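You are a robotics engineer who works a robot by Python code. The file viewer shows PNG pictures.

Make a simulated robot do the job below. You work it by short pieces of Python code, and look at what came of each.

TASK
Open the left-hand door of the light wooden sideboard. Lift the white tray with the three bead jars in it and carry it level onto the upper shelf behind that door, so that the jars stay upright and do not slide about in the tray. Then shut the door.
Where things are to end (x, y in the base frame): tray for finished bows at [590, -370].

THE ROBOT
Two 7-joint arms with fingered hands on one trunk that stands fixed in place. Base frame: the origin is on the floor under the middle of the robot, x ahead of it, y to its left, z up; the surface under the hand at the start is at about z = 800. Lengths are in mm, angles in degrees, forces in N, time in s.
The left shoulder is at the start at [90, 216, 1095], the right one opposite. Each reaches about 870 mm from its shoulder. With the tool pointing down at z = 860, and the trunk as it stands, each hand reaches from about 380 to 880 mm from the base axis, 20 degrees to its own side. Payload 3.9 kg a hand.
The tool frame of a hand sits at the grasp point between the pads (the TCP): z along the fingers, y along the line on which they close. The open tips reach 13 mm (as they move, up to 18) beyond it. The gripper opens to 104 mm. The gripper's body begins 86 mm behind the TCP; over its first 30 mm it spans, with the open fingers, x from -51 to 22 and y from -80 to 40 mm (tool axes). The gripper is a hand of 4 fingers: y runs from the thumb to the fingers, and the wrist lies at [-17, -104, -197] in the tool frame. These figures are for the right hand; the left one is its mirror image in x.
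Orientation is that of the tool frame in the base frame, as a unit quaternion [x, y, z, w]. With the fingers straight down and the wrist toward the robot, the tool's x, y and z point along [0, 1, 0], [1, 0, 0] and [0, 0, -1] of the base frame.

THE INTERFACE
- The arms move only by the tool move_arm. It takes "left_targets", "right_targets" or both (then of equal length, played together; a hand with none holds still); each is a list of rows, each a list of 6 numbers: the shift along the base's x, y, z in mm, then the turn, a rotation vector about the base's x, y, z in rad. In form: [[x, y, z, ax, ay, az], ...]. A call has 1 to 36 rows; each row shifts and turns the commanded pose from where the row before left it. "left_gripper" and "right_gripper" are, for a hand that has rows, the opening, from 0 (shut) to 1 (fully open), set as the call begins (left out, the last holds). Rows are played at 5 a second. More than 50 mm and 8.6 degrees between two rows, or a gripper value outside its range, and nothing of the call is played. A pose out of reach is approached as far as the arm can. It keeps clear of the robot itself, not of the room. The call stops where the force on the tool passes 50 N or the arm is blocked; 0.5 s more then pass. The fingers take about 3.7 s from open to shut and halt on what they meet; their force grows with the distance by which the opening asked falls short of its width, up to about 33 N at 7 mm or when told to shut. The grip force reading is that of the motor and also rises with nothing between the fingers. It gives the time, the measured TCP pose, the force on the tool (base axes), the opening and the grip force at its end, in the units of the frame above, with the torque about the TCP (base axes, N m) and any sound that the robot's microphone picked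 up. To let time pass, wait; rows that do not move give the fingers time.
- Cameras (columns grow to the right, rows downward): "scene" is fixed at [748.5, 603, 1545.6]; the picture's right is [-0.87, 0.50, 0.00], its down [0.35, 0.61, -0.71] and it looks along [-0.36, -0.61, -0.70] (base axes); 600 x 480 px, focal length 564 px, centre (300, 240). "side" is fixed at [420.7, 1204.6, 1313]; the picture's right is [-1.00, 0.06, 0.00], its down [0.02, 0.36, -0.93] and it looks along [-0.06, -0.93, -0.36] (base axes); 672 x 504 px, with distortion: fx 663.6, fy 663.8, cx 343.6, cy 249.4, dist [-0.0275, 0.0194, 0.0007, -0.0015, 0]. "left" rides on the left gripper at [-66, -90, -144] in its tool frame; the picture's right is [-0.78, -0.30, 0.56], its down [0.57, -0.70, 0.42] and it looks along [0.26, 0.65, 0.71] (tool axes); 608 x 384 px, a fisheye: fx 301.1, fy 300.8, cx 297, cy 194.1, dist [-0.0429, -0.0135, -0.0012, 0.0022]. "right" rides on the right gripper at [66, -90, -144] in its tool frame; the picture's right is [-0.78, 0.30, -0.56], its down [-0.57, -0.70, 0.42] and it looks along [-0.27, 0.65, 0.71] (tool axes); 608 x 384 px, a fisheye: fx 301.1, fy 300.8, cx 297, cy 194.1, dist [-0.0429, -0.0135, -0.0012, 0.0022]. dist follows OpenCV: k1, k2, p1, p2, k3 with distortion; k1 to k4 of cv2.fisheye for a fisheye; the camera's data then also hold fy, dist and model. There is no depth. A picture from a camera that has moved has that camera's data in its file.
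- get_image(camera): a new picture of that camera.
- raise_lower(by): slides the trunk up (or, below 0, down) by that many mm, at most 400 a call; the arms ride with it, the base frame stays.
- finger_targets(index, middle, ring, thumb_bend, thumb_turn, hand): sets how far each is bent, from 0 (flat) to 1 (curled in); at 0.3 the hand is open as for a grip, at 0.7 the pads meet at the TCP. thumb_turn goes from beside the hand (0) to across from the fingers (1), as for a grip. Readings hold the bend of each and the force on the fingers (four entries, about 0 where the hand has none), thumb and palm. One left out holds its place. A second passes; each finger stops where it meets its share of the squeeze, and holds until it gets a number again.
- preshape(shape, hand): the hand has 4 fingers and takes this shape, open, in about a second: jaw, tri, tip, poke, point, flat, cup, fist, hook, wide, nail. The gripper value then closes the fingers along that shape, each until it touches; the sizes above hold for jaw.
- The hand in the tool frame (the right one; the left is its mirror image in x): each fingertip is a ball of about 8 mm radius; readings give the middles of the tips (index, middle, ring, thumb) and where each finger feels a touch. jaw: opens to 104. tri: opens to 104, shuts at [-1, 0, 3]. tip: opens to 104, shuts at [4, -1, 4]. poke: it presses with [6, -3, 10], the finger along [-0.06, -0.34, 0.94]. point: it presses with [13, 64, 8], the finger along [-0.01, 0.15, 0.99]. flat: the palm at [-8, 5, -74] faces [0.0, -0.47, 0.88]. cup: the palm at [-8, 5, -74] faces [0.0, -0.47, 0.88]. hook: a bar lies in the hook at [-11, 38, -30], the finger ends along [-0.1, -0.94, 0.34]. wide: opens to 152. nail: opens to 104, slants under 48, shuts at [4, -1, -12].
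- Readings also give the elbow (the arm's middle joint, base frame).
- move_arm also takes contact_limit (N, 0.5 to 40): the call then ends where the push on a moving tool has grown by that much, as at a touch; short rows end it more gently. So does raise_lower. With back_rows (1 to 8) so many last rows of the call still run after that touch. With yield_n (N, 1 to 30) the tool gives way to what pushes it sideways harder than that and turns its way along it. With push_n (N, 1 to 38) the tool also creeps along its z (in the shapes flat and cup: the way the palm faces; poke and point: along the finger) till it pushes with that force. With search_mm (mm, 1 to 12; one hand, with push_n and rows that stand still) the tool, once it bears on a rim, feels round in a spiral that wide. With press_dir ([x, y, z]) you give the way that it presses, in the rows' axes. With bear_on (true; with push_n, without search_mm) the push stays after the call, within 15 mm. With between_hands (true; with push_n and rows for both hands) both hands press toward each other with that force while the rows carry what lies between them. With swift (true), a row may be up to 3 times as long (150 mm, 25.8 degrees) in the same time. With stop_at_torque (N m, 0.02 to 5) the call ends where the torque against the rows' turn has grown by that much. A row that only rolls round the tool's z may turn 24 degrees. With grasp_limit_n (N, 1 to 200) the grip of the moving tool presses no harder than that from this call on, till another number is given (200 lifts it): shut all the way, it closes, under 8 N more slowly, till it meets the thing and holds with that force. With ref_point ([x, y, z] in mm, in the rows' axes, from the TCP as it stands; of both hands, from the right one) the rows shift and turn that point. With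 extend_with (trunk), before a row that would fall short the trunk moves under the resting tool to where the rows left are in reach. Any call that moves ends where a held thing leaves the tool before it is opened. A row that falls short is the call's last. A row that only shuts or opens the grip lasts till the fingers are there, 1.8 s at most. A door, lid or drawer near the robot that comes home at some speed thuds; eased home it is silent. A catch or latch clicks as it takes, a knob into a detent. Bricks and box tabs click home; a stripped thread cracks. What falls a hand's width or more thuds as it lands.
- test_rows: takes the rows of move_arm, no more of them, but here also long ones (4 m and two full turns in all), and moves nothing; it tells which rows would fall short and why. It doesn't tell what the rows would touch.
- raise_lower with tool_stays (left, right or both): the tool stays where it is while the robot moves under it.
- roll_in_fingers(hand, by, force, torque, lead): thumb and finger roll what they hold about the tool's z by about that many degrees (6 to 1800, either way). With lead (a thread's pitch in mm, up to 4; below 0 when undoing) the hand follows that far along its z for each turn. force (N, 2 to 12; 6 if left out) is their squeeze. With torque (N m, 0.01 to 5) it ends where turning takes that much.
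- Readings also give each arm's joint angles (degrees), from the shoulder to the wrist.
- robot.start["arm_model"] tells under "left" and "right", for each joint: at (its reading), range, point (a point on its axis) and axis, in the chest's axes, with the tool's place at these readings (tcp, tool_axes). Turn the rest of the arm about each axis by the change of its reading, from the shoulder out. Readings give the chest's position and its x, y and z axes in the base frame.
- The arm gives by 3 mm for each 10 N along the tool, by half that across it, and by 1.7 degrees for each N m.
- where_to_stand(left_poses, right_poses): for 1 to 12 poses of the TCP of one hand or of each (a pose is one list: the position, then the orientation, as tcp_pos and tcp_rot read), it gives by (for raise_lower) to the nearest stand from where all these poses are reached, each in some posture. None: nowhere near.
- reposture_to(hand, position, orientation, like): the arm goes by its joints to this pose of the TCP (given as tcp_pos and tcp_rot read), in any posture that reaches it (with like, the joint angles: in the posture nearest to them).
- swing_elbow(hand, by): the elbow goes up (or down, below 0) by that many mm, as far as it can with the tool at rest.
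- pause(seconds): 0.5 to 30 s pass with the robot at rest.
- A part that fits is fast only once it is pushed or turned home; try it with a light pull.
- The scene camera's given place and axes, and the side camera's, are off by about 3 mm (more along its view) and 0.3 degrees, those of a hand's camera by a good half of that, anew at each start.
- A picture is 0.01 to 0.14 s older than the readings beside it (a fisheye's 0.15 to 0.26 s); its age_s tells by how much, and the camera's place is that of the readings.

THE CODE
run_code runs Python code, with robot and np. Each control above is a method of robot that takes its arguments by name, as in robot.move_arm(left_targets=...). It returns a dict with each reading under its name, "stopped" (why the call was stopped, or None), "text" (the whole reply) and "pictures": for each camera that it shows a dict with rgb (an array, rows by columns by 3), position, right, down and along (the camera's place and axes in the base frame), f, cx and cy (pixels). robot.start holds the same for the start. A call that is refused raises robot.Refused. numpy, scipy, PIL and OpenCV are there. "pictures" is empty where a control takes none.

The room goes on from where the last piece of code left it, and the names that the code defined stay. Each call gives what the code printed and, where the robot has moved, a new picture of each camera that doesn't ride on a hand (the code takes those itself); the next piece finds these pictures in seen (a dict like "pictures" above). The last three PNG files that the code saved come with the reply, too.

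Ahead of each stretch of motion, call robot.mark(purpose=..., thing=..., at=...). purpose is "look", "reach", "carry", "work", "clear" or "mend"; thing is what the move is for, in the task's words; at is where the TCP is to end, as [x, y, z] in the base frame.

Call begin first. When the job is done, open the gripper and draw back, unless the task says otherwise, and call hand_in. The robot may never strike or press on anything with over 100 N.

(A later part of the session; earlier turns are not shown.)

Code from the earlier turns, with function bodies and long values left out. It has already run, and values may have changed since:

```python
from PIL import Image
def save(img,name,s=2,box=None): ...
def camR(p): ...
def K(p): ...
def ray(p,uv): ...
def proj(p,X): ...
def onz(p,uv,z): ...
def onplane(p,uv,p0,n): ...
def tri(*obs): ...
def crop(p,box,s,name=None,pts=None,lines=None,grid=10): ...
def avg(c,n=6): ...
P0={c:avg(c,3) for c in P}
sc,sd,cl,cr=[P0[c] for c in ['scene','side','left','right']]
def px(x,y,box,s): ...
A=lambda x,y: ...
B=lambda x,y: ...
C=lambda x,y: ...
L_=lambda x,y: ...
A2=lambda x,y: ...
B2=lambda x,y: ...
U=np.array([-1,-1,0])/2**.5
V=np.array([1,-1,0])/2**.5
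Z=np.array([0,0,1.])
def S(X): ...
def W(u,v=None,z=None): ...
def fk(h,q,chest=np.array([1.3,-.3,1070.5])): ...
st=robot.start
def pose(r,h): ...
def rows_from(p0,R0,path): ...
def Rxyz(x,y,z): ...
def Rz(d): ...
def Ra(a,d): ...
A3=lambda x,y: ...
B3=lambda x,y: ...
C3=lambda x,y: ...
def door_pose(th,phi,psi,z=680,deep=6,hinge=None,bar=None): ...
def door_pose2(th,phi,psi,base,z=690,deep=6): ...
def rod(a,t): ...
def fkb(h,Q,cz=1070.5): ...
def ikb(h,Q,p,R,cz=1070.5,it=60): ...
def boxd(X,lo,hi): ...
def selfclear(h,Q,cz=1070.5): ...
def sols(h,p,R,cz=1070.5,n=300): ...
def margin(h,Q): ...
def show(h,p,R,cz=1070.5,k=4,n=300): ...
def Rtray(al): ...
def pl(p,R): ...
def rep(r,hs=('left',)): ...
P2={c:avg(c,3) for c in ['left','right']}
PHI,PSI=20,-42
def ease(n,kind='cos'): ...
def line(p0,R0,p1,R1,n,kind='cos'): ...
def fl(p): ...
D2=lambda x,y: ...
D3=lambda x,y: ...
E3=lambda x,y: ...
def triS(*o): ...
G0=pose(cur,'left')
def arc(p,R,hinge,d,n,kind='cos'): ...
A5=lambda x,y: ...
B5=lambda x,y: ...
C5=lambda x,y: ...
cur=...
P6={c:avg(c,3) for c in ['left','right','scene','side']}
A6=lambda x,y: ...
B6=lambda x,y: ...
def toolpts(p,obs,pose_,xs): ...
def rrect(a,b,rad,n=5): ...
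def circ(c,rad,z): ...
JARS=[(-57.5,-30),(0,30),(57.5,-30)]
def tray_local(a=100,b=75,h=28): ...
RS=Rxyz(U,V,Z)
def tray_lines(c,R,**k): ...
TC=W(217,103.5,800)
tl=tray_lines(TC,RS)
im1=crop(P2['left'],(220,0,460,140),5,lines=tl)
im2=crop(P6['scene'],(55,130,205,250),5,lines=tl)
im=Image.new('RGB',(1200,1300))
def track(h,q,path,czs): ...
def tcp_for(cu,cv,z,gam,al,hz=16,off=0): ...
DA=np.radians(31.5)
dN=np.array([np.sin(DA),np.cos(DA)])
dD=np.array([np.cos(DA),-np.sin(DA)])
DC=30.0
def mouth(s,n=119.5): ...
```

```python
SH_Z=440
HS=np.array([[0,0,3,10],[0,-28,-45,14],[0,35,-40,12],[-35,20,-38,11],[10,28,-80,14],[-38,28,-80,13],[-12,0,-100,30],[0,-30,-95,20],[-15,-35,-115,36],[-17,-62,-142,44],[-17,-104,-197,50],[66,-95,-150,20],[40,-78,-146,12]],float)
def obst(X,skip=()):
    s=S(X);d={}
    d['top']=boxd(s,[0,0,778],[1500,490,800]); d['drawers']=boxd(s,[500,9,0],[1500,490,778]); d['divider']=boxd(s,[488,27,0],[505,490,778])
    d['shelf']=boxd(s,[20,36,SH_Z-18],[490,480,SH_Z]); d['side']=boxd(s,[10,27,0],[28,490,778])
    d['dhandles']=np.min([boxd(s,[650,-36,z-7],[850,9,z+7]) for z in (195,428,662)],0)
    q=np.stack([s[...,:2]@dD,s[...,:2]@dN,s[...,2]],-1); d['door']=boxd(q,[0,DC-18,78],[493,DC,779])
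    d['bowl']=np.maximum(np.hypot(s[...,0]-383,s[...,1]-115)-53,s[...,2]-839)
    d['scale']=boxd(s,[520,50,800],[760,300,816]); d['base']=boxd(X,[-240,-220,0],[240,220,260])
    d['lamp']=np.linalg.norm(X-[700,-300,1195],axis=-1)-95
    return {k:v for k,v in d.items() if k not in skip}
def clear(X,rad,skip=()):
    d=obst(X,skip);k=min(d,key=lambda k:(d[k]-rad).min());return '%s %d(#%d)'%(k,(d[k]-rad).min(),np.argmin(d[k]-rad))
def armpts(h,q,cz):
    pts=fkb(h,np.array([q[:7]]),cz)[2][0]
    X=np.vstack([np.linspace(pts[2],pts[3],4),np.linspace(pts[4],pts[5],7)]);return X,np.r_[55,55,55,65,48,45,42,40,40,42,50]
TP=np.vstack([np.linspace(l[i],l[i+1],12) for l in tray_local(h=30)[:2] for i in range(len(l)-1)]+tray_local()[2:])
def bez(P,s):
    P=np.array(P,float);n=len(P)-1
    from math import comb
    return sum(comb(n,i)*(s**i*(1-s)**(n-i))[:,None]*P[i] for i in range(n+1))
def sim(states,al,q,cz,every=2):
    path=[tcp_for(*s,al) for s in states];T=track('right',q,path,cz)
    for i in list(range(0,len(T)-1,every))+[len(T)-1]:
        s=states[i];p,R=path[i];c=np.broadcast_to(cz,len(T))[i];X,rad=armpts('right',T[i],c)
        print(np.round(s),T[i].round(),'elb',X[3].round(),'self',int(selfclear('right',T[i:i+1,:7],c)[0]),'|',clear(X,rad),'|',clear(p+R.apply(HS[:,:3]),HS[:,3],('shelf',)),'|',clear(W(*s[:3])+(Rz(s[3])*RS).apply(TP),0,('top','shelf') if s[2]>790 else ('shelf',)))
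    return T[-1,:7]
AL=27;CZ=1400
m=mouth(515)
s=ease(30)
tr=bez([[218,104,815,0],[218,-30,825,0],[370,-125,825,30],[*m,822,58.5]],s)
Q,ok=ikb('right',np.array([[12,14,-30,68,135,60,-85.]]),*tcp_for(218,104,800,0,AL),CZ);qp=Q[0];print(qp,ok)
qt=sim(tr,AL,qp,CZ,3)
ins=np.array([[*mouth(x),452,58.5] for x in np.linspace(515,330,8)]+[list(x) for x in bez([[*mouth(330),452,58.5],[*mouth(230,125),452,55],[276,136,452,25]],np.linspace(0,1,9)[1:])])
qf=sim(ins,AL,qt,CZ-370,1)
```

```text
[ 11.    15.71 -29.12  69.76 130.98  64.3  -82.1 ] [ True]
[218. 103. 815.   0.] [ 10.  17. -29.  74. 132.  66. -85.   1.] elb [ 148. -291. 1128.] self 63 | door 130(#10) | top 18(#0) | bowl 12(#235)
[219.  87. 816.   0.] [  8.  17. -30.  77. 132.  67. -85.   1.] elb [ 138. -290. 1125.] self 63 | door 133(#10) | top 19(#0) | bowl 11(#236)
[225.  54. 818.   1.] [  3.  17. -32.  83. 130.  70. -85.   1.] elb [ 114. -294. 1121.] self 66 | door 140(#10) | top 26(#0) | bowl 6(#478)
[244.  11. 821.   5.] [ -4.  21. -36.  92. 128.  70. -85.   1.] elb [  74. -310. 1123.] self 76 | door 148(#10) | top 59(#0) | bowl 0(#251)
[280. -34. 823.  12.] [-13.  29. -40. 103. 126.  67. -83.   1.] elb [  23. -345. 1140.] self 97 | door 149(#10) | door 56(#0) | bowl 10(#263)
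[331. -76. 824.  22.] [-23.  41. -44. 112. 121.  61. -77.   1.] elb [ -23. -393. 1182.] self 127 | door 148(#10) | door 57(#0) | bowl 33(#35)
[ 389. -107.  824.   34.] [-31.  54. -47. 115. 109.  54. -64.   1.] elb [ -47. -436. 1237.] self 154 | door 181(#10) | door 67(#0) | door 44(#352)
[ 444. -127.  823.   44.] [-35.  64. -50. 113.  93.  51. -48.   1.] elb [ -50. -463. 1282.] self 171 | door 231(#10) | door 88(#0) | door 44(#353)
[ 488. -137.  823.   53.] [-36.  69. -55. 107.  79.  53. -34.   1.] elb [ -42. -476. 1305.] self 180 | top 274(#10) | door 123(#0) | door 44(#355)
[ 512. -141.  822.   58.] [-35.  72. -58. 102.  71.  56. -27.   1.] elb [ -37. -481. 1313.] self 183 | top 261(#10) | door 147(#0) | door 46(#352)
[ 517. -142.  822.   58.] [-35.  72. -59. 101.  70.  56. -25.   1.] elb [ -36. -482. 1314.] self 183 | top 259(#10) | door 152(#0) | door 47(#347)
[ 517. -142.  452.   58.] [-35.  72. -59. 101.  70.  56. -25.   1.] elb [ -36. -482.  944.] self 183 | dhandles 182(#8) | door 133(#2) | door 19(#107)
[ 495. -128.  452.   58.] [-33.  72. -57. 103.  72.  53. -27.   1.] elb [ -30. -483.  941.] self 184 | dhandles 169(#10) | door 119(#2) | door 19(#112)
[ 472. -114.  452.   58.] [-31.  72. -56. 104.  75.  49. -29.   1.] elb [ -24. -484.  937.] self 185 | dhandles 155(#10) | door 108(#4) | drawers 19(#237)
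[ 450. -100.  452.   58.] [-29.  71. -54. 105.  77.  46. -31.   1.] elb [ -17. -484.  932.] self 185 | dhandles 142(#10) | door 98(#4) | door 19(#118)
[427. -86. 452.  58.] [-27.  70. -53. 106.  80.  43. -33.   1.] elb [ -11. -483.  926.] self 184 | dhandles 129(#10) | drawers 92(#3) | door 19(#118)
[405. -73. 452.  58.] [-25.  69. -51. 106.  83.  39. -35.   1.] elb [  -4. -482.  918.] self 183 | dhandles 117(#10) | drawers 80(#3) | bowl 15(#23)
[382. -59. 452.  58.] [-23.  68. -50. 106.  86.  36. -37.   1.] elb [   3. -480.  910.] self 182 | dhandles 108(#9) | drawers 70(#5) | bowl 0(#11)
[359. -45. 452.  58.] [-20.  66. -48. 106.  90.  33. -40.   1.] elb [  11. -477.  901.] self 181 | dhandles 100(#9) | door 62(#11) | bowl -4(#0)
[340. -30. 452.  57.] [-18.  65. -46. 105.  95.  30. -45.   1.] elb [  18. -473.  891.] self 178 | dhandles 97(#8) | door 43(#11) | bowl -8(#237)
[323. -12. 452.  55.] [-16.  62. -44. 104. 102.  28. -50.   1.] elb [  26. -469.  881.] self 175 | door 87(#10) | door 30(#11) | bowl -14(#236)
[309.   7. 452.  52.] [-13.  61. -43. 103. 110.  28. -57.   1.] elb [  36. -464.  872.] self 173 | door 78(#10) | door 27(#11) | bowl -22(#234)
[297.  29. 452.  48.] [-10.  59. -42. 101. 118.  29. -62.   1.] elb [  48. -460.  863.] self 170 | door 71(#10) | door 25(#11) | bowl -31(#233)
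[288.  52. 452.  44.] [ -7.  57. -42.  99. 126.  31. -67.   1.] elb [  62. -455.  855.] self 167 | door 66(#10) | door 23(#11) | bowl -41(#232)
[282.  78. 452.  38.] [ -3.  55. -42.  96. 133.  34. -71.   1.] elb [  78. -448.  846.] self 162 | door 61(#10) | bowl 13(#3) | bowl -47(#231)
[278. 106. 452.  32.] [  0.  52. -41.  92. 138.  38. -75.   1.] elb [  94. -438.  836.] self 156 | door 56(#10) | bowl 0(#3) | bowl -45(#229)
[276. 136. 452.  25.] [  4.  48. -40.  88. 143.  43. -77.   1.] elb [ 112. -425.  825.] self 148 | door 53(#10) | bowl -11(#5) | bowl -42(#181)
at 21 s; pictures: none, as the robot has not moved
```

```python
_ob=obst
def obst(X,skip=()):
    d=_ob(X,skip);s=S(X)
    if 'bowl' in d: d['bowl']=np.maximum(d['bowl'],795-s[...,2])
    return d
def jarclear(X,rad):
    s=S(X);return min((np.maximum(np.hypot(s[:,0]-218-j[0],s[:,1]-104-j[1])-32,s[:,2]-892)-rad).min() for j in JARS)
print('lamp',tri((sd,(197,66)),(sc,(67,40))),tri((sd,(145,49)),(cr,(417,29))))
qr=np.array(cur['right_joint angles'])
ppre,Rpre=tcp_for(218,104,800,0,AL);ppre=ppre-V*90+Z*110
for cz,ride in [(1270,0),(1400,0),(1400,130)]:
    qa=track('right',qr,[(pose(st,'right')[0],pose(st,'right')[1])]*30,np.linspace(870,cz-ride,30))[-1,:7]
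    Q,ok=ikb('right',np.array([[0,35,-40,105,135,75,-90.]]),ppre,Rpre,cz);qb=Q[0]
    print(cz,ride,qa.round(),qb.round(),ok)
    T=np.linspace(0,1,11)[:,None];P_,R_,pts,_=fkb('right',qa*(1-T)+qb*T,cz)
    dl=(P_[-1]-P_[0]);dl/=np.linalg.norm(dl)
    for a,Rm,b in zip(P_,R_,pts):
        X=a+HS[:,:3]@Rm.T
        print('  ',a.round(),S(a).round(),'dev',int(np.linalg.norm(np.cross(a-P_[0],dl))),'wr',b[5].round(),'elb',b[3].round(),clear(X,HS[:,3]),int(jarclear(X,HS[:,3])))
```

```text
lamp (array([ 645.26, -252.12, 1174.  ]), [2.4, 2.4]) (array([ 773.74, -391.13, 1148.15]), [53.1, 53.1])
1270 0 [-16.  61.   6. 131.  44. -67.  31.] [   6.   28.  -32.  124.  143.  100. -108.] [ True]
   [ 475. -376.  998.] [358.  45. 998.] dev 0 wr [ 371. -393. 1195.] elb [  35. -478. 1135.] lamp 129(#4) 93
   [ 504. -299. 1001.] [ 283.   11. 1001.] dev 37 wr [ 379. -382. 1166.] elb [  41. -469. 1118.] lamp 103(#5) 96
   [ 528. -234. 1027.] [ 220.  -17. 1027.] dev 89 wr [ 385. -365. 1138.] elb [  48. -459. 1102.] lamp 76(#5) 122
   [ 550. -192. 1067.] [ 175.  -32. 1067.] dev 145 wr [ 391. -342. 1113.] elb [  56. -448. 1086.] lamp 62(#5) 163
   [ 570. -176. 1108.] [ 149.  -29. 1108.] dev 193 wr [ 394. -313. 1090.] elb [  64. -435. 1072.] lamp 55(#3) 148
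   [ 588. -184. 1133.] [ 142.  -11. 1133.] dev 220 wr [ 396. -280. 1072.] elb [  73. -422. 1059.] lamp 40(#3) 130
   [ 601. -206. 1133.] [ 148.   14. 1133.] dev 220 wr [ 395. -243. 1058.] elb [  83. -408. 1047.] lamp 34(#3) 116
   [ 606. -229. 1104.] [ 161.   33. 1104.] dev 193 wr [ 390. -204. 1049.] elb [  93. -394. 1036.] lamp 39(#2) 129
   [ 593. -239. 1049.] [ 177.   32. 1049.] dev 143 wr [ 383. -164. 1046.] elb [ 104. -378. 1026.] lamp 65(#2) 119
   [ 559. -230.  984.] [195.   1. 984.] dev 77 wr [ 373. -124. 1047.] elb [ 115. -362. 1018.] lamp 121(#2) 80
   [ 500. -203.  926.] [218. -59. 926.] dev 0 wr [ 359.  -86. 1054.] elb [ 126. -345. 1012.] top 126(#0) 89
1400 0 [-16.  53.  -9. 118.  29. -52.  29.] [  3.  24. -38. 104. 137.  87. -93.] [ True]
   [ 475. -376.  998.] [358.  45. 998.] dev 0 wr [ 371. -393. 1195.] elb [  26. -449. 1222.] lamp 129(#4) 93
   [ 501. -307.  997.] [291.  14. 997.] dev 30 wr [ 376. -380. 1167.] elb [  33. -439. 1209.] lamp 108(#4) 92
   [ 526. -249. 1013.] [ 232.   -9. 1013.] dev 72 wr [ 380. -361. 1141.] elb [  40. -428. 1197.] lamp 86(#5) 108
   [ 550. -210. 1039.] [ 187.  -19. 1039.] dev 116 wr [ 383. -337. 1116.] elb [  47. -417. 1185.] lamp 69(#5) 135
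   [ 572. -191. 1065.] [ 158.  -17. 1065.] dev 153 wr [ 385. -309. 1094.] elb [  56. -405. 1174.] lamp 59(#5) 152
   [ 591. -190. 1081.] [ 144.   -4. 1081.] dev 176 wr [ 385. -276. 1076.] elb [  64. -393. 1164.] lamp 54(#3) 134
   [ 603. -201. 1079.] [ 144.   12. 1079.] dev 179 wr [ 384. -240. 1062.] elb [  73. -380. 1156.] lamp 49(#2) 120
   [ 603. -216. 1057.] [ 154.   22. 1057.] dev 160 wr [ 380. -202. 1053.] elb [  83. -367. 1148.] lamp 56(#2) 126
   [ 587. -224. 1018.] [ 171.   18. 1018.] dev 121 wr [ 375. -163. 1049.] elb [  92. -353. 1141.] lamp 85(#2) 112
   [ 553. -221.  970.] [193.  -9. 970.] dev 66 wr [ 368. -124. 1049.] elb [ 102. -338. 1135.] lamp 133(#2) 66
   [ 500. -203.  926.] [218. -60. 926.] dev 0 wr [ 359.  -86. 1054.] elb [ 111. -323. 1130.] top 126(#0) 89
1400 130 [-16.  61.   6. 131.  44. -67.  31.] [  3.  24. -38. 104. 137.  87. -93.] [ True]
   [ 475. -376. 1128.] [ 358.   45. 1128.] dev 0 wr [ 371. -393. 1325.] elb [  35. -478. 1265.] lamp 98(#4) 223
   [ 501. -312. 1114.] [ 295.   19. 1114.] dev 43 wr [ 381. -390. 1285.] elb [  40. -468. 1246.] lamp 67(#2) 208
   [ 526. -258. 1117.] [ 238.   -3. 1117.] dev 92 wr [ 389. -380. 1244.] elb [  45. -456. 1228.] lamp 48(#5) 212
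   [ 550. -219. 1132.] [ 194.  -12. 1132.] dev 138 wr [ 394. -361. 1205.] elb [  51. -443. 1211.] lamp 36(#3) 227
   [ 575. -201. 1147.] [ 163.   -8. 1147.] dev 170 wr [ 398. -335. 1169.] elb [  59. -429. 1195.] lamp 24(#3) 227
   [ 597. -201. 1151.] [ 148.    8. 1151.] dev 185 wr [ 398. -303. 1136.] elb [  66. -413. 1181.] lamp 14(#3) 194
   [ 612. -213. 1136.] [ 146.   27. 1136.] dev 180 wr [ 396. -265. 1108.] elb [  75. -397. 1167.] lamp 14(#3) 166
   [ 614. -226. 1099.] [ 153.   38. 1099.] dev 158 wr [ 391. -223. 1086.] elb [  84. -380. 1156.] lamp 23(#2) 144
   [ 599. -232. 1044.] [ 169.   31. 1044.] dev 121 wr [ 384. -178. 1069.] elb [  93. -362. 1146.] lamp 59(#2) 133
   [ 561. -225.  982.] [190.  -1. 982.] dev 68 wr [ 373. -132. 1059.] elb [ 102. -343. 1137.] lamp 120(#2) 77
   [ 500. -203.  926.] [218. -60. 926.] dev 0 wr [ 359.  -86. 1054.] elb [ 111. -323. 1130.] top 126(#0) 89
at 21 s; pictures: none, as the robot has not moved
```

```python
GOPEN=pose(cur,'left')
p0,R0=GOPEN
bk=-Rz(PSI-31.5).apply(V)
pe=np.array([325.,-105,690])
pts=bez([p0,p0+bk*65,pe],ease(8))
rows=rows_from(p0,R0,[(p,R0) for p in pts])
print(robot.test_rows(left_targets=rows)['text'])
robot.mark(purpose='clear',thing='left-hand door of the sideboard',at=fl(pe))
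r=robot.move_arm(left_targets=[[0]*6],left_gripper=0.29); rep(r)
if r['left_grip_width']>22:
    r=robot.move_arm(left_targets=rows); rep(r)
cur=r
P7={c:avg(c,3) for c in ['left','right','scene','side']}
crop(P7['scene'],(270,150,420,400),5,'a.png')
```

```text
every row is in reach
left fingertips at the last pose, as now bent (base frame): [[332.0, -110.0, 696.0], [338.0, -108.0, 678.0], [344.0, -99.0, 662.0], [322.0, -101.0, 688.0]]
t 22.9 stopped: None chest [0.4, 0.4, 870.5]
left pos [249.8, -176.7, 671.2] S [ 376.1 -254.9  671.2] rot [0.701, 0.428, -0.485, 0.301] F [-0.4, 0.2, -0.3] T [0.0, -0.02, 0.0]
   w 30.4 gf 0.0 bend [0.59, 0.58, 0.58, 0.58, 1.0] ff [0.1, 0.0, 0.0, 0.0, 0.0, 0.0] tips [[-8.1, 22.1, 4.0], [11.1, 23.7, 4.7], [31.4, 23.9, -0.3], [-0.3, -24.1, 2.5]]
   q [44.6, 45.5, -91.7, 134.9, -24.3, -26.1, 147.1] elb [271.1, 383.2, 726.2]
    left_mean force [-1.07, -1.48, -0.15]
    right_mean force [-0.02, -0.05, -0.02]
    left joints allow a turn about the tool's z of [360.0, -30.0]
t 24.9 stopped: None chest [0.4, 0.4, 870.5]
left pos [329.4, -103.9, 691.1] S [ 268.3 -250.1  691.1] rot [0.698, 0.429, -0.489, 0.299] F [-0.7, -0.5, -0.5] T [0.03, 0.02, 0.03]
   w 30.3 gf 0.0 bend [0.59, 0.58, 0.58, 0.58, 1.0] ff [0.1, 0.1, 0.0, 0.1, 0.0, 0.0] tips [[-8.1, 22.1, 4.0], [11.1, 23.7, 4.7], [31.4, 23.9, -0.3], [-0.3, -24.1, 2.5]]
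   q [44.7, 63.7, -81.0, 134.5, -16.7, -6.1, 148.6] elb [247.1, 450.8, 786.1]
    left joints allow a turn about the tool's z of [360.0, -30.0]
at 25 s; pictures: scene, side, a.png
```

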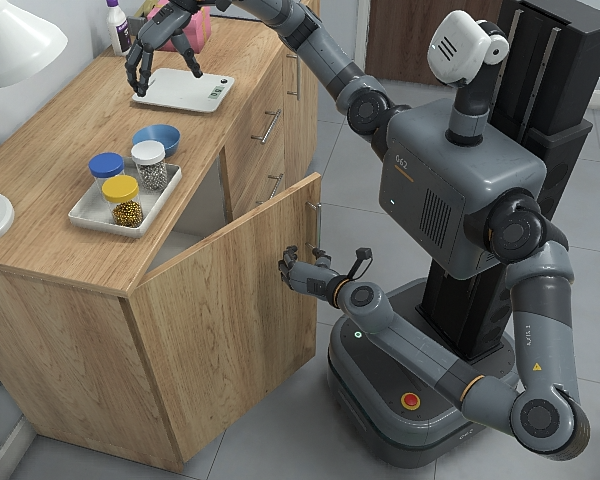

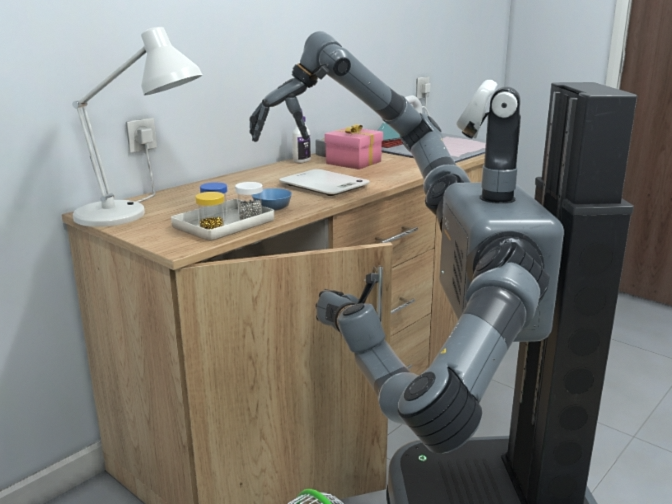

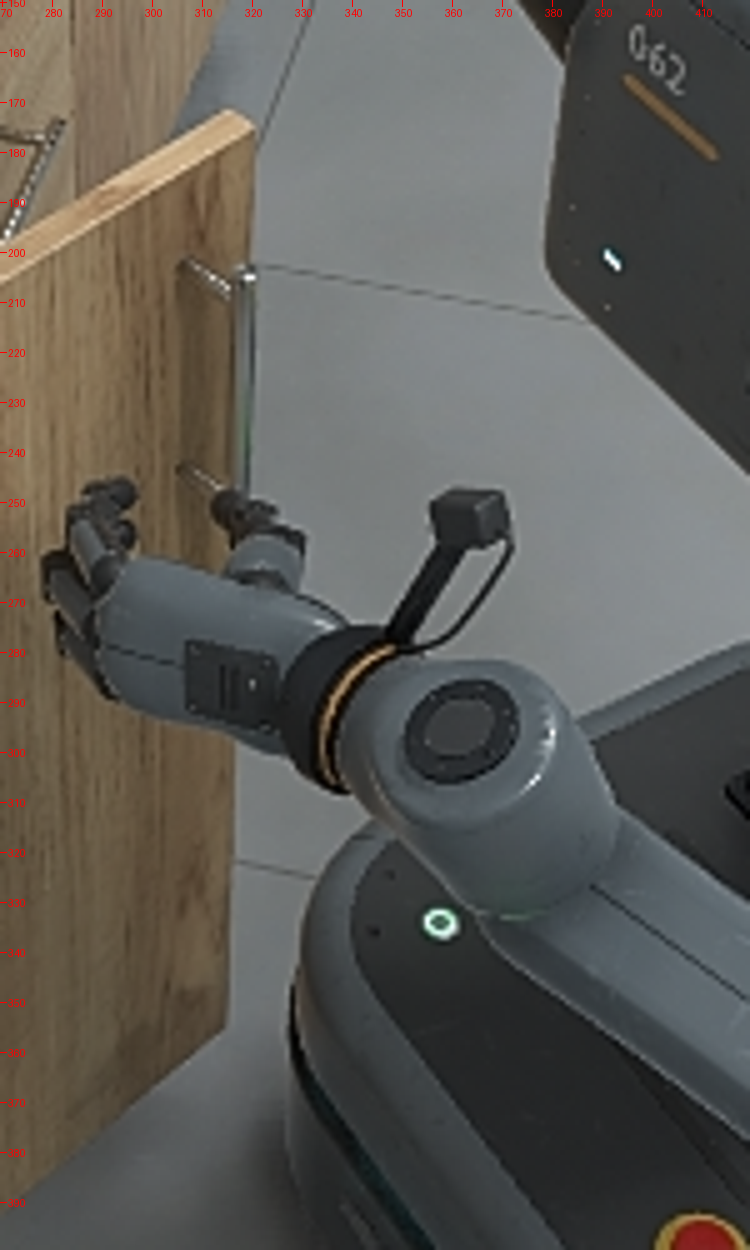

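```python
pk,Rk=tcp_for(218,104,800,0,AL)
robot.mark(purpose='reach',thing='white tray with the three bead jars',at=fl(pk))
r=robot.raise_lower(by=400,tool_stays='right'); rep(r,('right',))
if r['stopped'] is None:
    r=robot.raise_lower(by=130,tool_stays='right'); rep(r,('left','right'))
cur=r
P8={c:avg(c,3) for c in ['left','right','scene','side']}
save(np.vstack([P8['left']['rgb'],P8['right']['rgb']]),'hands.png',1.5)
cz=r['chest position'][2];qa=np.array(r['right_joint angles'])
for pe in [W(290,-100,925),W(260,-110,915)]:
    Q,ok=ikb('right',np.array([[-8,28,-40,108,130,75,-92.]]),pe,Rk,cz);qb=Q[0]
    print(qa.round(),qb.round(),ok)
    T=np.linspace(0,1,11)[:,None];P_,R_,pts,_=fkb('right',qa*(1-T)+qb*T,cz)
    dl=(P_[-1]-P_[0]);dl/=np.linalg.norm(dl)
    for a,Rm,b in zip(P_,R_,pts):
        X=a+HS[:,:3]@Rm.T
        print('  ',a.round(),S(a).round(),'dev',int(np.linalg.norm(np.cross(a-P_[0],dl))),'wr',b[5].round(),'elb',b[3].round(),clear(X,HS[:,3]),int(jarclear(X,HS[:,3])))
```

```text
t 31.2 stopped: None chest [1.2, -0.5, 1268.7]
right pos [473.9, -375.7, 998.3] S [358.4  44.3 998.3] rot [0.707, 0.708, -0.001, -0.001] F [-0.2, 0.4, 0.5] T [0.0, 0.01, 0.02]
   w 103.5 gf 0.0 bend [0.3, 0.3, 0.3, 0.3, 0.98] ff [0.0, 0.0, 0.2, 0.1, 0.0, 0.0] tips [[11.6, 59.1, 3.3], [-11.1, 60.3, 3.6], [-35.3, 59.9, 0.1], [-0.3, -59.8, 1.1]]
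   q [-16.1, 60.7, 6.2, 131.0, 44.3, -67.5, 30.1] elb [34.1, -480.0, 1129.7]
t 33.6 stopped: None chest [-0.8, -0.9, 1398.5]
left pos [328.8, -102.5, 1219.0] S [ 267.8 -251.5 1219. ] rot [0.698, 0.429, -0.489, 0.299] F [-0.5, -0.8, -0.1] T [-0.04, 0.0, 0.01]
   w 30.3 gf 0.0 bend [0.59, 0.58, 0.58, 0.58, 1.0] ff [0.0, 0.0, 0.0, 0.0, 0.1, 0.0] tips [[-8.1, 22.1, 4.0], [11.1, 23.7, 4.7], [31.4, 23.9, -0.3], [-0.3, -24.1, 2.5]]
   q [45.3, 63.9, -81.3, 134.1, -19.6, -5.6, 151.9] elb [242.5, 449.3, 1312.1]
right pos [474.3, -375.6, 998.4] S [358.   44.5 998.4] rot [0.707, 0.708, 0.0, 0.0] F [0.3, -0.5, -0.1] T [0.0, -0.06, 0.02]
   w 103.5 gf 0.1 bend [0.3, 0.3, 0.3, 0.3, 0.98] ff [0.1, 0.0, 0.1, 0.1, 0.1, 0.1] tips [[11.6, 59.1, 3.3], [-11.1, 60.3, 3.6], [-35.3, 59.9, 0.1], [-0.3, -59.8, 1.1]]
   q [-16.2, 51.9, -8.7, 118.0, 29.4, -52.9, 28.0] elb [25.0, -448.8, 1218.6]
[-16.  52.  -9. 118.  29. -53.  28.] [-12.  27. -37. 117. 130.  85. -93.] [ True]
   [ 475. -377.  998.] [358.  46. 998.] dev 0 wr [ 371. -393. 1195.] elb [  26. -447. 1219.] lamp 129(#4) 93
   [ 491. -306.  995.] [297.   8. 995.] dev 45 wr [ 369. -378. 1167.] elb [  25. -438. 1208.] lamp 117(#4) 90
   [ 507. -248. 1009.] [ 245.  -23. 1009.] dev 91 wr [ 365. -359. 1140.] elb [  25. -429. 1198.] lamp 102(#5) 103
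   [ 521. -207. 1032.] [ 205.  -42. 1032.] dev 135 wr [ 359. -335. 1116.] elb [  25. -419. 1188.] lamp 94(#5) 127
   [ 535. -187. 1057.] [ 182.  -46. 1057.] dev 169 wr [ 352. -308. 1094.] elb [  25. -409. 1179.] lamp 92(#5) 152
   [ 546. -186. 1073.] [ 173.  -39. 1073.] dev 186 wr [ 343. -278. 1075.] elb [  25. -398. 1171.] lamp 93(#3) 137
   [ 550. -200. 1072.] [ 180.  -26. 1072.] dev 181 wr [ 332. -246. 1061.] elb [  25. -387. 1162.] lamp 93(#2) 137
   [ 544. -219. 1053.] [ 198.  -18. 1053.] dev 155 wr [ 320. -212. 1052.] elb [  25. -375. 1155.] lamp 103(#2) 125
   [ 521. -233. 1016.] [ 224.  -23. 1016.] dev 112 wr [ 308. -177. 1047.] elb [  26. -363. 1148.] lamp 133(#2) 112
   [ 480. -237.  970.] [256. -49. 970.] dev 59 wr [ 294. -142. 1048.] elb [  27. -351. 1141.] bowl 143(#0) 81
   [ 420. -225.  925.] [ 290. -100.  925.] dev 0 wr [ 279. -108. 1053.] elb [  27. -339. 1135.] door 138(#0) 117
[-16.  52.  -9. 118.  29. -53.  28.] [ -9.  22. -39. 112. 128.  86. -93.] [ True]
   [ 475. -377.  998.] [358.  46. 998.] dev 0 wr [ 371. -393. 1195.] elb [  26. -447. 1219.] lamp 129(#4) 93
   [ 493. -306.  993.] [295.   9. 993.] dev 39 wr [ 370. -378. 1165.] elb [  27. -437. 1206.] lamp 116(#4) 88
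   [ 510. -246. 1005.] [ 241.  -21. 1005.] dev 83 wr [ 368. -357. 1136.] elb [  28. -425. 1194.] lamp 101(#5) 100
   [ 527. -204. 1027.] [ 199.  -39. 1027.] dev 126 wr [ 364. -332. 1109.] elb [  29. -413. 1183.] lamp 93(#5) 122
   [ 543. -183. 1050.] [ 173.  -43. 1050.] dev 161 wr [ 358. -302. 1086.] elb [  31. -401. 1172.] lamp 90(#5) 144
   [ 555. -180. 1064.] [ 162.  -36. 1064.] dev 179 wr [ 351. -269. 1066.] elb [  33. -388. 1162.] lamp 93(#3) 132
   [ 561. -190. 1062.] [ 166.  -25. 1062.] dev 176 wr [ 342. -233. 1051.] elb [  35. -374. 1153.] lamp 93(#2) 127
   [ 555. -205. 1042.] [ 181.  -19. 1042.] dev 153 wr [ 332. -195. 1041.] elb [  37. -360. 1144.] lamp 104(#2) 126
   [ 533. -215. 1004.] [ 203.  -27. 1004.] dev 112 wr [ 320. -157. 1036.] elb [  40. -346. 1137.] lamp 135(#2) 100
   [ 493. -213.  958.] [230. -57. 958.] dev 60 wr [ 307. -118. 1037.] elb [  42. -331. 1130.] bowl 141(#3) 90
   [ 434. -197.  915.] [ 260. -110.  915.] dev 0 wr [ 294.  -80. 1043.] elb [  45. -316. 1124.] door 123(#0) 127
at 34 s; pictures: scene, side, hands.png
```

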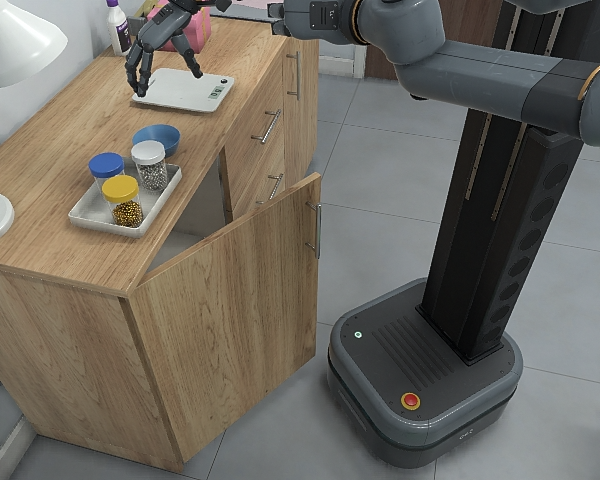

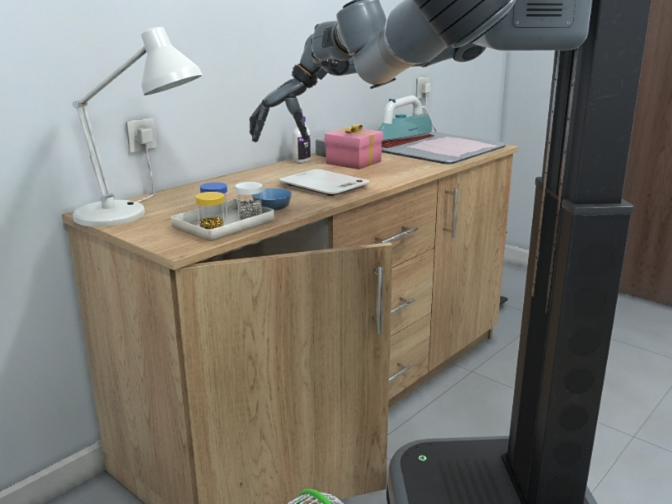

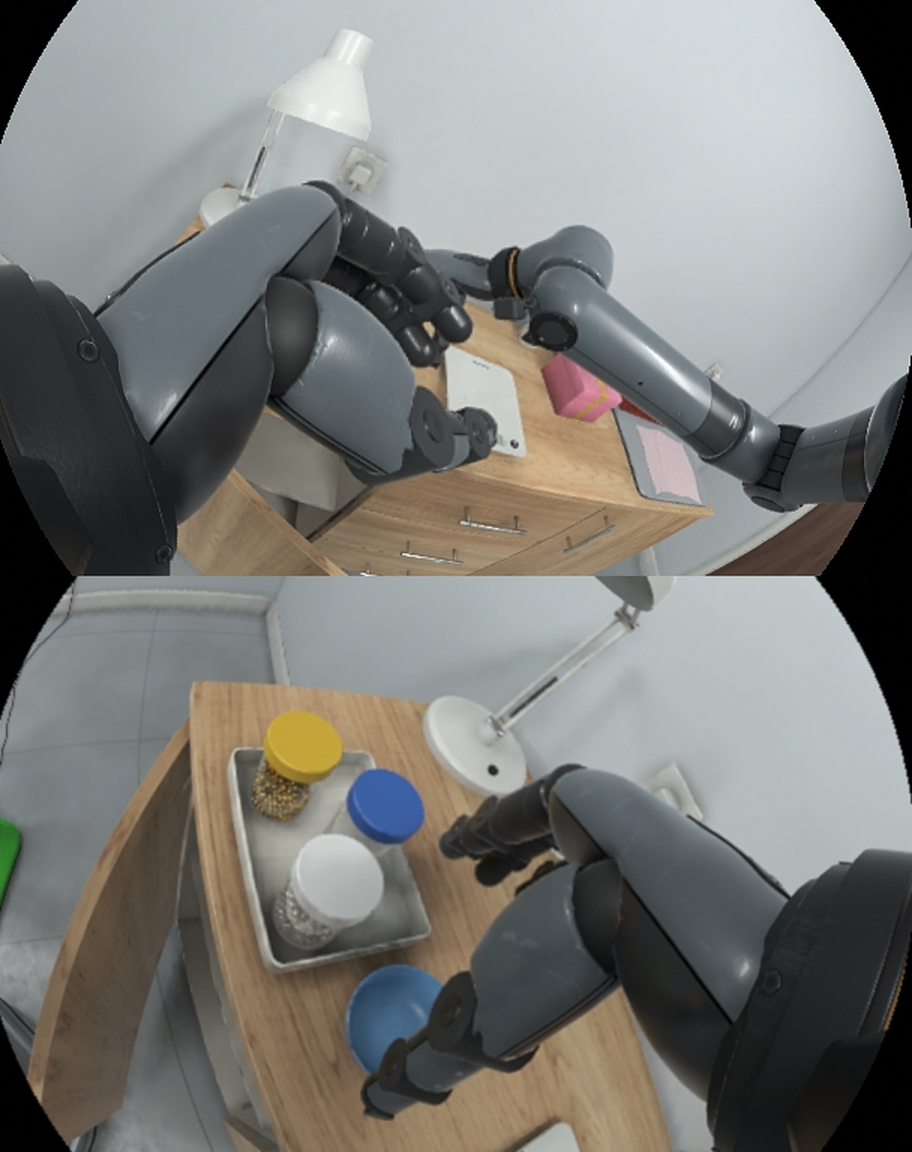

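```python
r=robot.reposture_to(hand='right',position=[float(x) for x in pe],orientation=[float(x) for x in Rk.as_quat()],like=[float(x) for x in qb]); rep(r,('right',))
if r['stopped'] is None:
    r=robot.preshape(shape='tri',hand='right'); rep(r,('right',))
cur=r
P9={c:avg(c,3) for c in ['left','right','scene','side']}
TC=W(218,104,800); JARS=[(-57.5,-30),(0,30),(57.5,-30)]
def tray_local(a=100,b=75,h=30):
    o=rrect(a,b,10)
    return [np.c_[o,np.full(len(o),h)],np.c_[o,np.zeros(len(o))]]+[circ(j,32,91) for j in JARS]
tl=tray_lines(TC,RS)
crop(P9['right'],(0,0,608,384),2,'a.png',lines=tl,grid=20)
crop(P9['side'],(160,90,420,280),4,'b.png',grid=20)
```

```text
t 37.0 stopped: None chest [1.0, 0.3, 1399.4]
right pos [434.1, -196.4, 914.7] S [ 259.7 -110.7  914.7] rot [0.899, 0.371, 0.089, 0.216] F [0.2, 0.0, -0.4] T [0.04, 0.0, 0.03]
   w 103.6 gf 0.1 bend [0.3, 0.3, 0.3, 0.3, 0.98] ff [0.1, 0.1, 0.0, 0.1, 0.1, 0.0] tips [[11.6, 59.1, 3.3], [-11.1, 60.3, 3.6], [-35.3, 59.9, 0.1], [-0.3, -59.8, 1.1]]
   q [-9.9, 21.1, -37.7, 111.3, 126.8, 84.5, -93.2] elb [41.6, -310.8, 1123.4]
t 37.9 stopped: None chest [1.0, 0.3, 1399.3]
right pos [435.7, -197.0, 915.4] S [ 259.  -109.1  915.4] rot [0.899, 0.371, 0.089, 0.216] F [-0.2, -0.3, 0.3] T [0.0, -0.02, 0.0]
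   w 103.8 gf 0.0 bend [0.3, 0.3, 0.93, 0.3, 0.98] ff [0.0, 0.0, 0.0, 0.0, 0.1, 0.0] tips [[11.6, 59.1, 3.3], [-11.1, 60.3, 3.6], [-30.0, -7.3, -50.1], [-0.3, -59.8, 1.1]]
   q [-9.9, 21.1, -37.7, 111.3, 126.7, 84.5, -93.2] elb [41.6, -310.8, 1123.4]
at 38 s; pictures: scene, side, a.png, b.png
```

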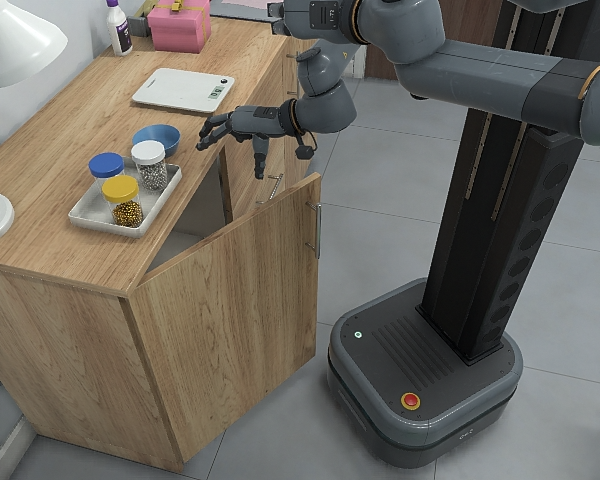

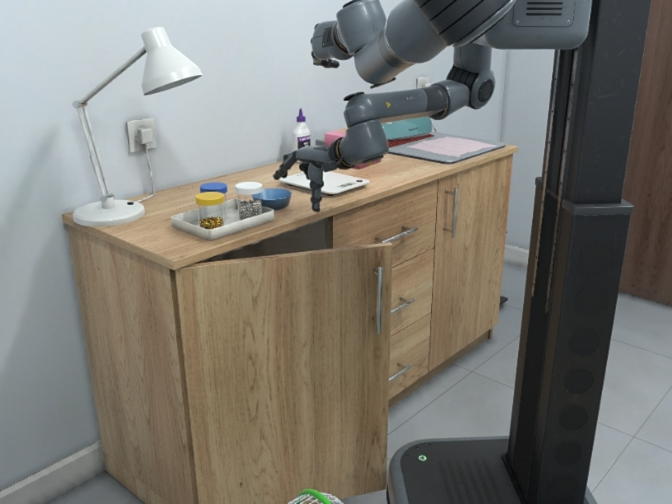

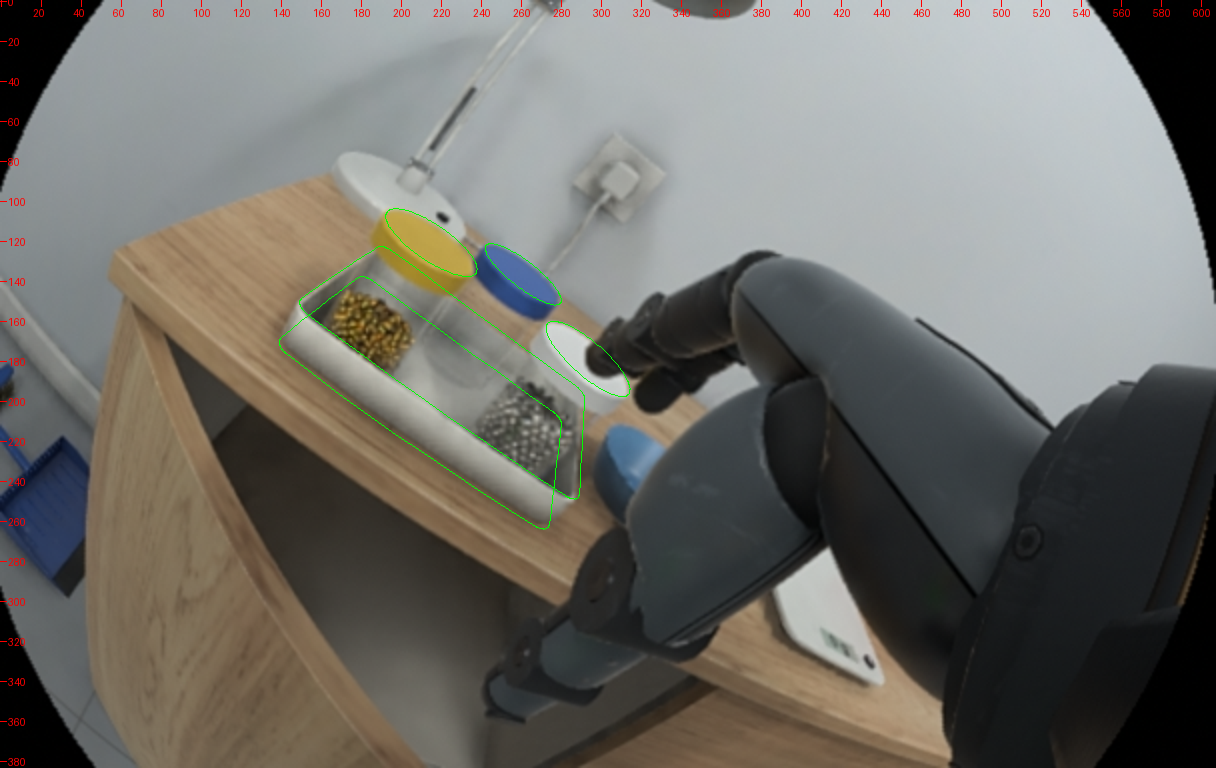

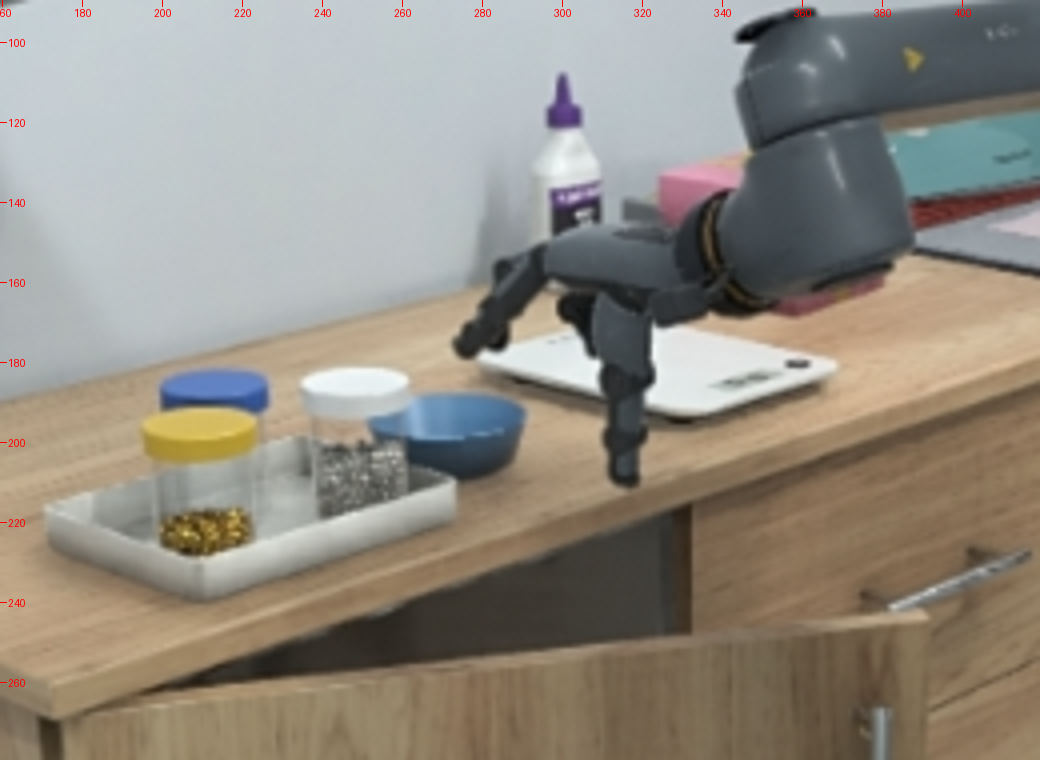

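```python
print('ring PIP',toolpts(P9['side'],[px(575,307,(160,90),4)],pose(cur,'right'),[-33]))
p0,R0=pose(cur,'right')
pe=W(217,25,858)
pts=bez([p0,W(225,-20,900),pe],ease(16))
rows=rows_from(p0,R0,[(p,Rk) for p in pts])
print(robot.test_rows(right_targets=rows)['text'])
r=robot.move_arm(right_targets=rows,right_gripper=0.19); rep(r,('right',)); cur=r
P10={c:avg(c,3) for c in ['left','right','scene','side']}
crop(P10['right'],(150,40,450,340),4,'a.png',lines=tl,grid=20)
crop(P10['side'],(160,130,340,260),6,'b.png',grid=20)
crop(P10['scene'],(55,110,255,250),6,'c.png',grid=20)
```

```text
ring PIP [array([-33. ,  35.9, -32.6])]
every row is in reach
right fingertips at the last pose, as now bent (base frame): [[606.0, -292.0, 882.0], [590.0, -309.0, 881.0], [517.0, -263.0, 899.0], [521.0, -225.0, 829.0]]
t 41.5 stopped: None chest [1.1, 0.3, 1399.3]
right pos [558.8, -261.5, 857.4] S [217.6  23.5 857.4] rot [0.899, 0.371, 0.09, 0.216] F [-0.1, 0.4, -0.7] T [0.03, 0.01, 0.02]
   w 18.8 gf 0.1 bend [0.62, 0.62, 0.95, 0.63, 1.0] ff [0.0, 0.0, 0.0, 0.1, 0.0, 0.0] tips [[7.8, 17.7, 4.3], [-11.1, 17.7, 4.2], [-29.6, -7.2, -53.9], [-0.8, -19.5, 2.7]]
   q [7.0, 17.7, -27.3, 81.9, 133.4, 68.1, -89.5] elb [137.4, -295.9, 1125.6]
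    right joints allow a turn about the tool's z of [200.0, -50.0]
at 41 s; pictures: scene, side, a.png, b.png, c.png
```

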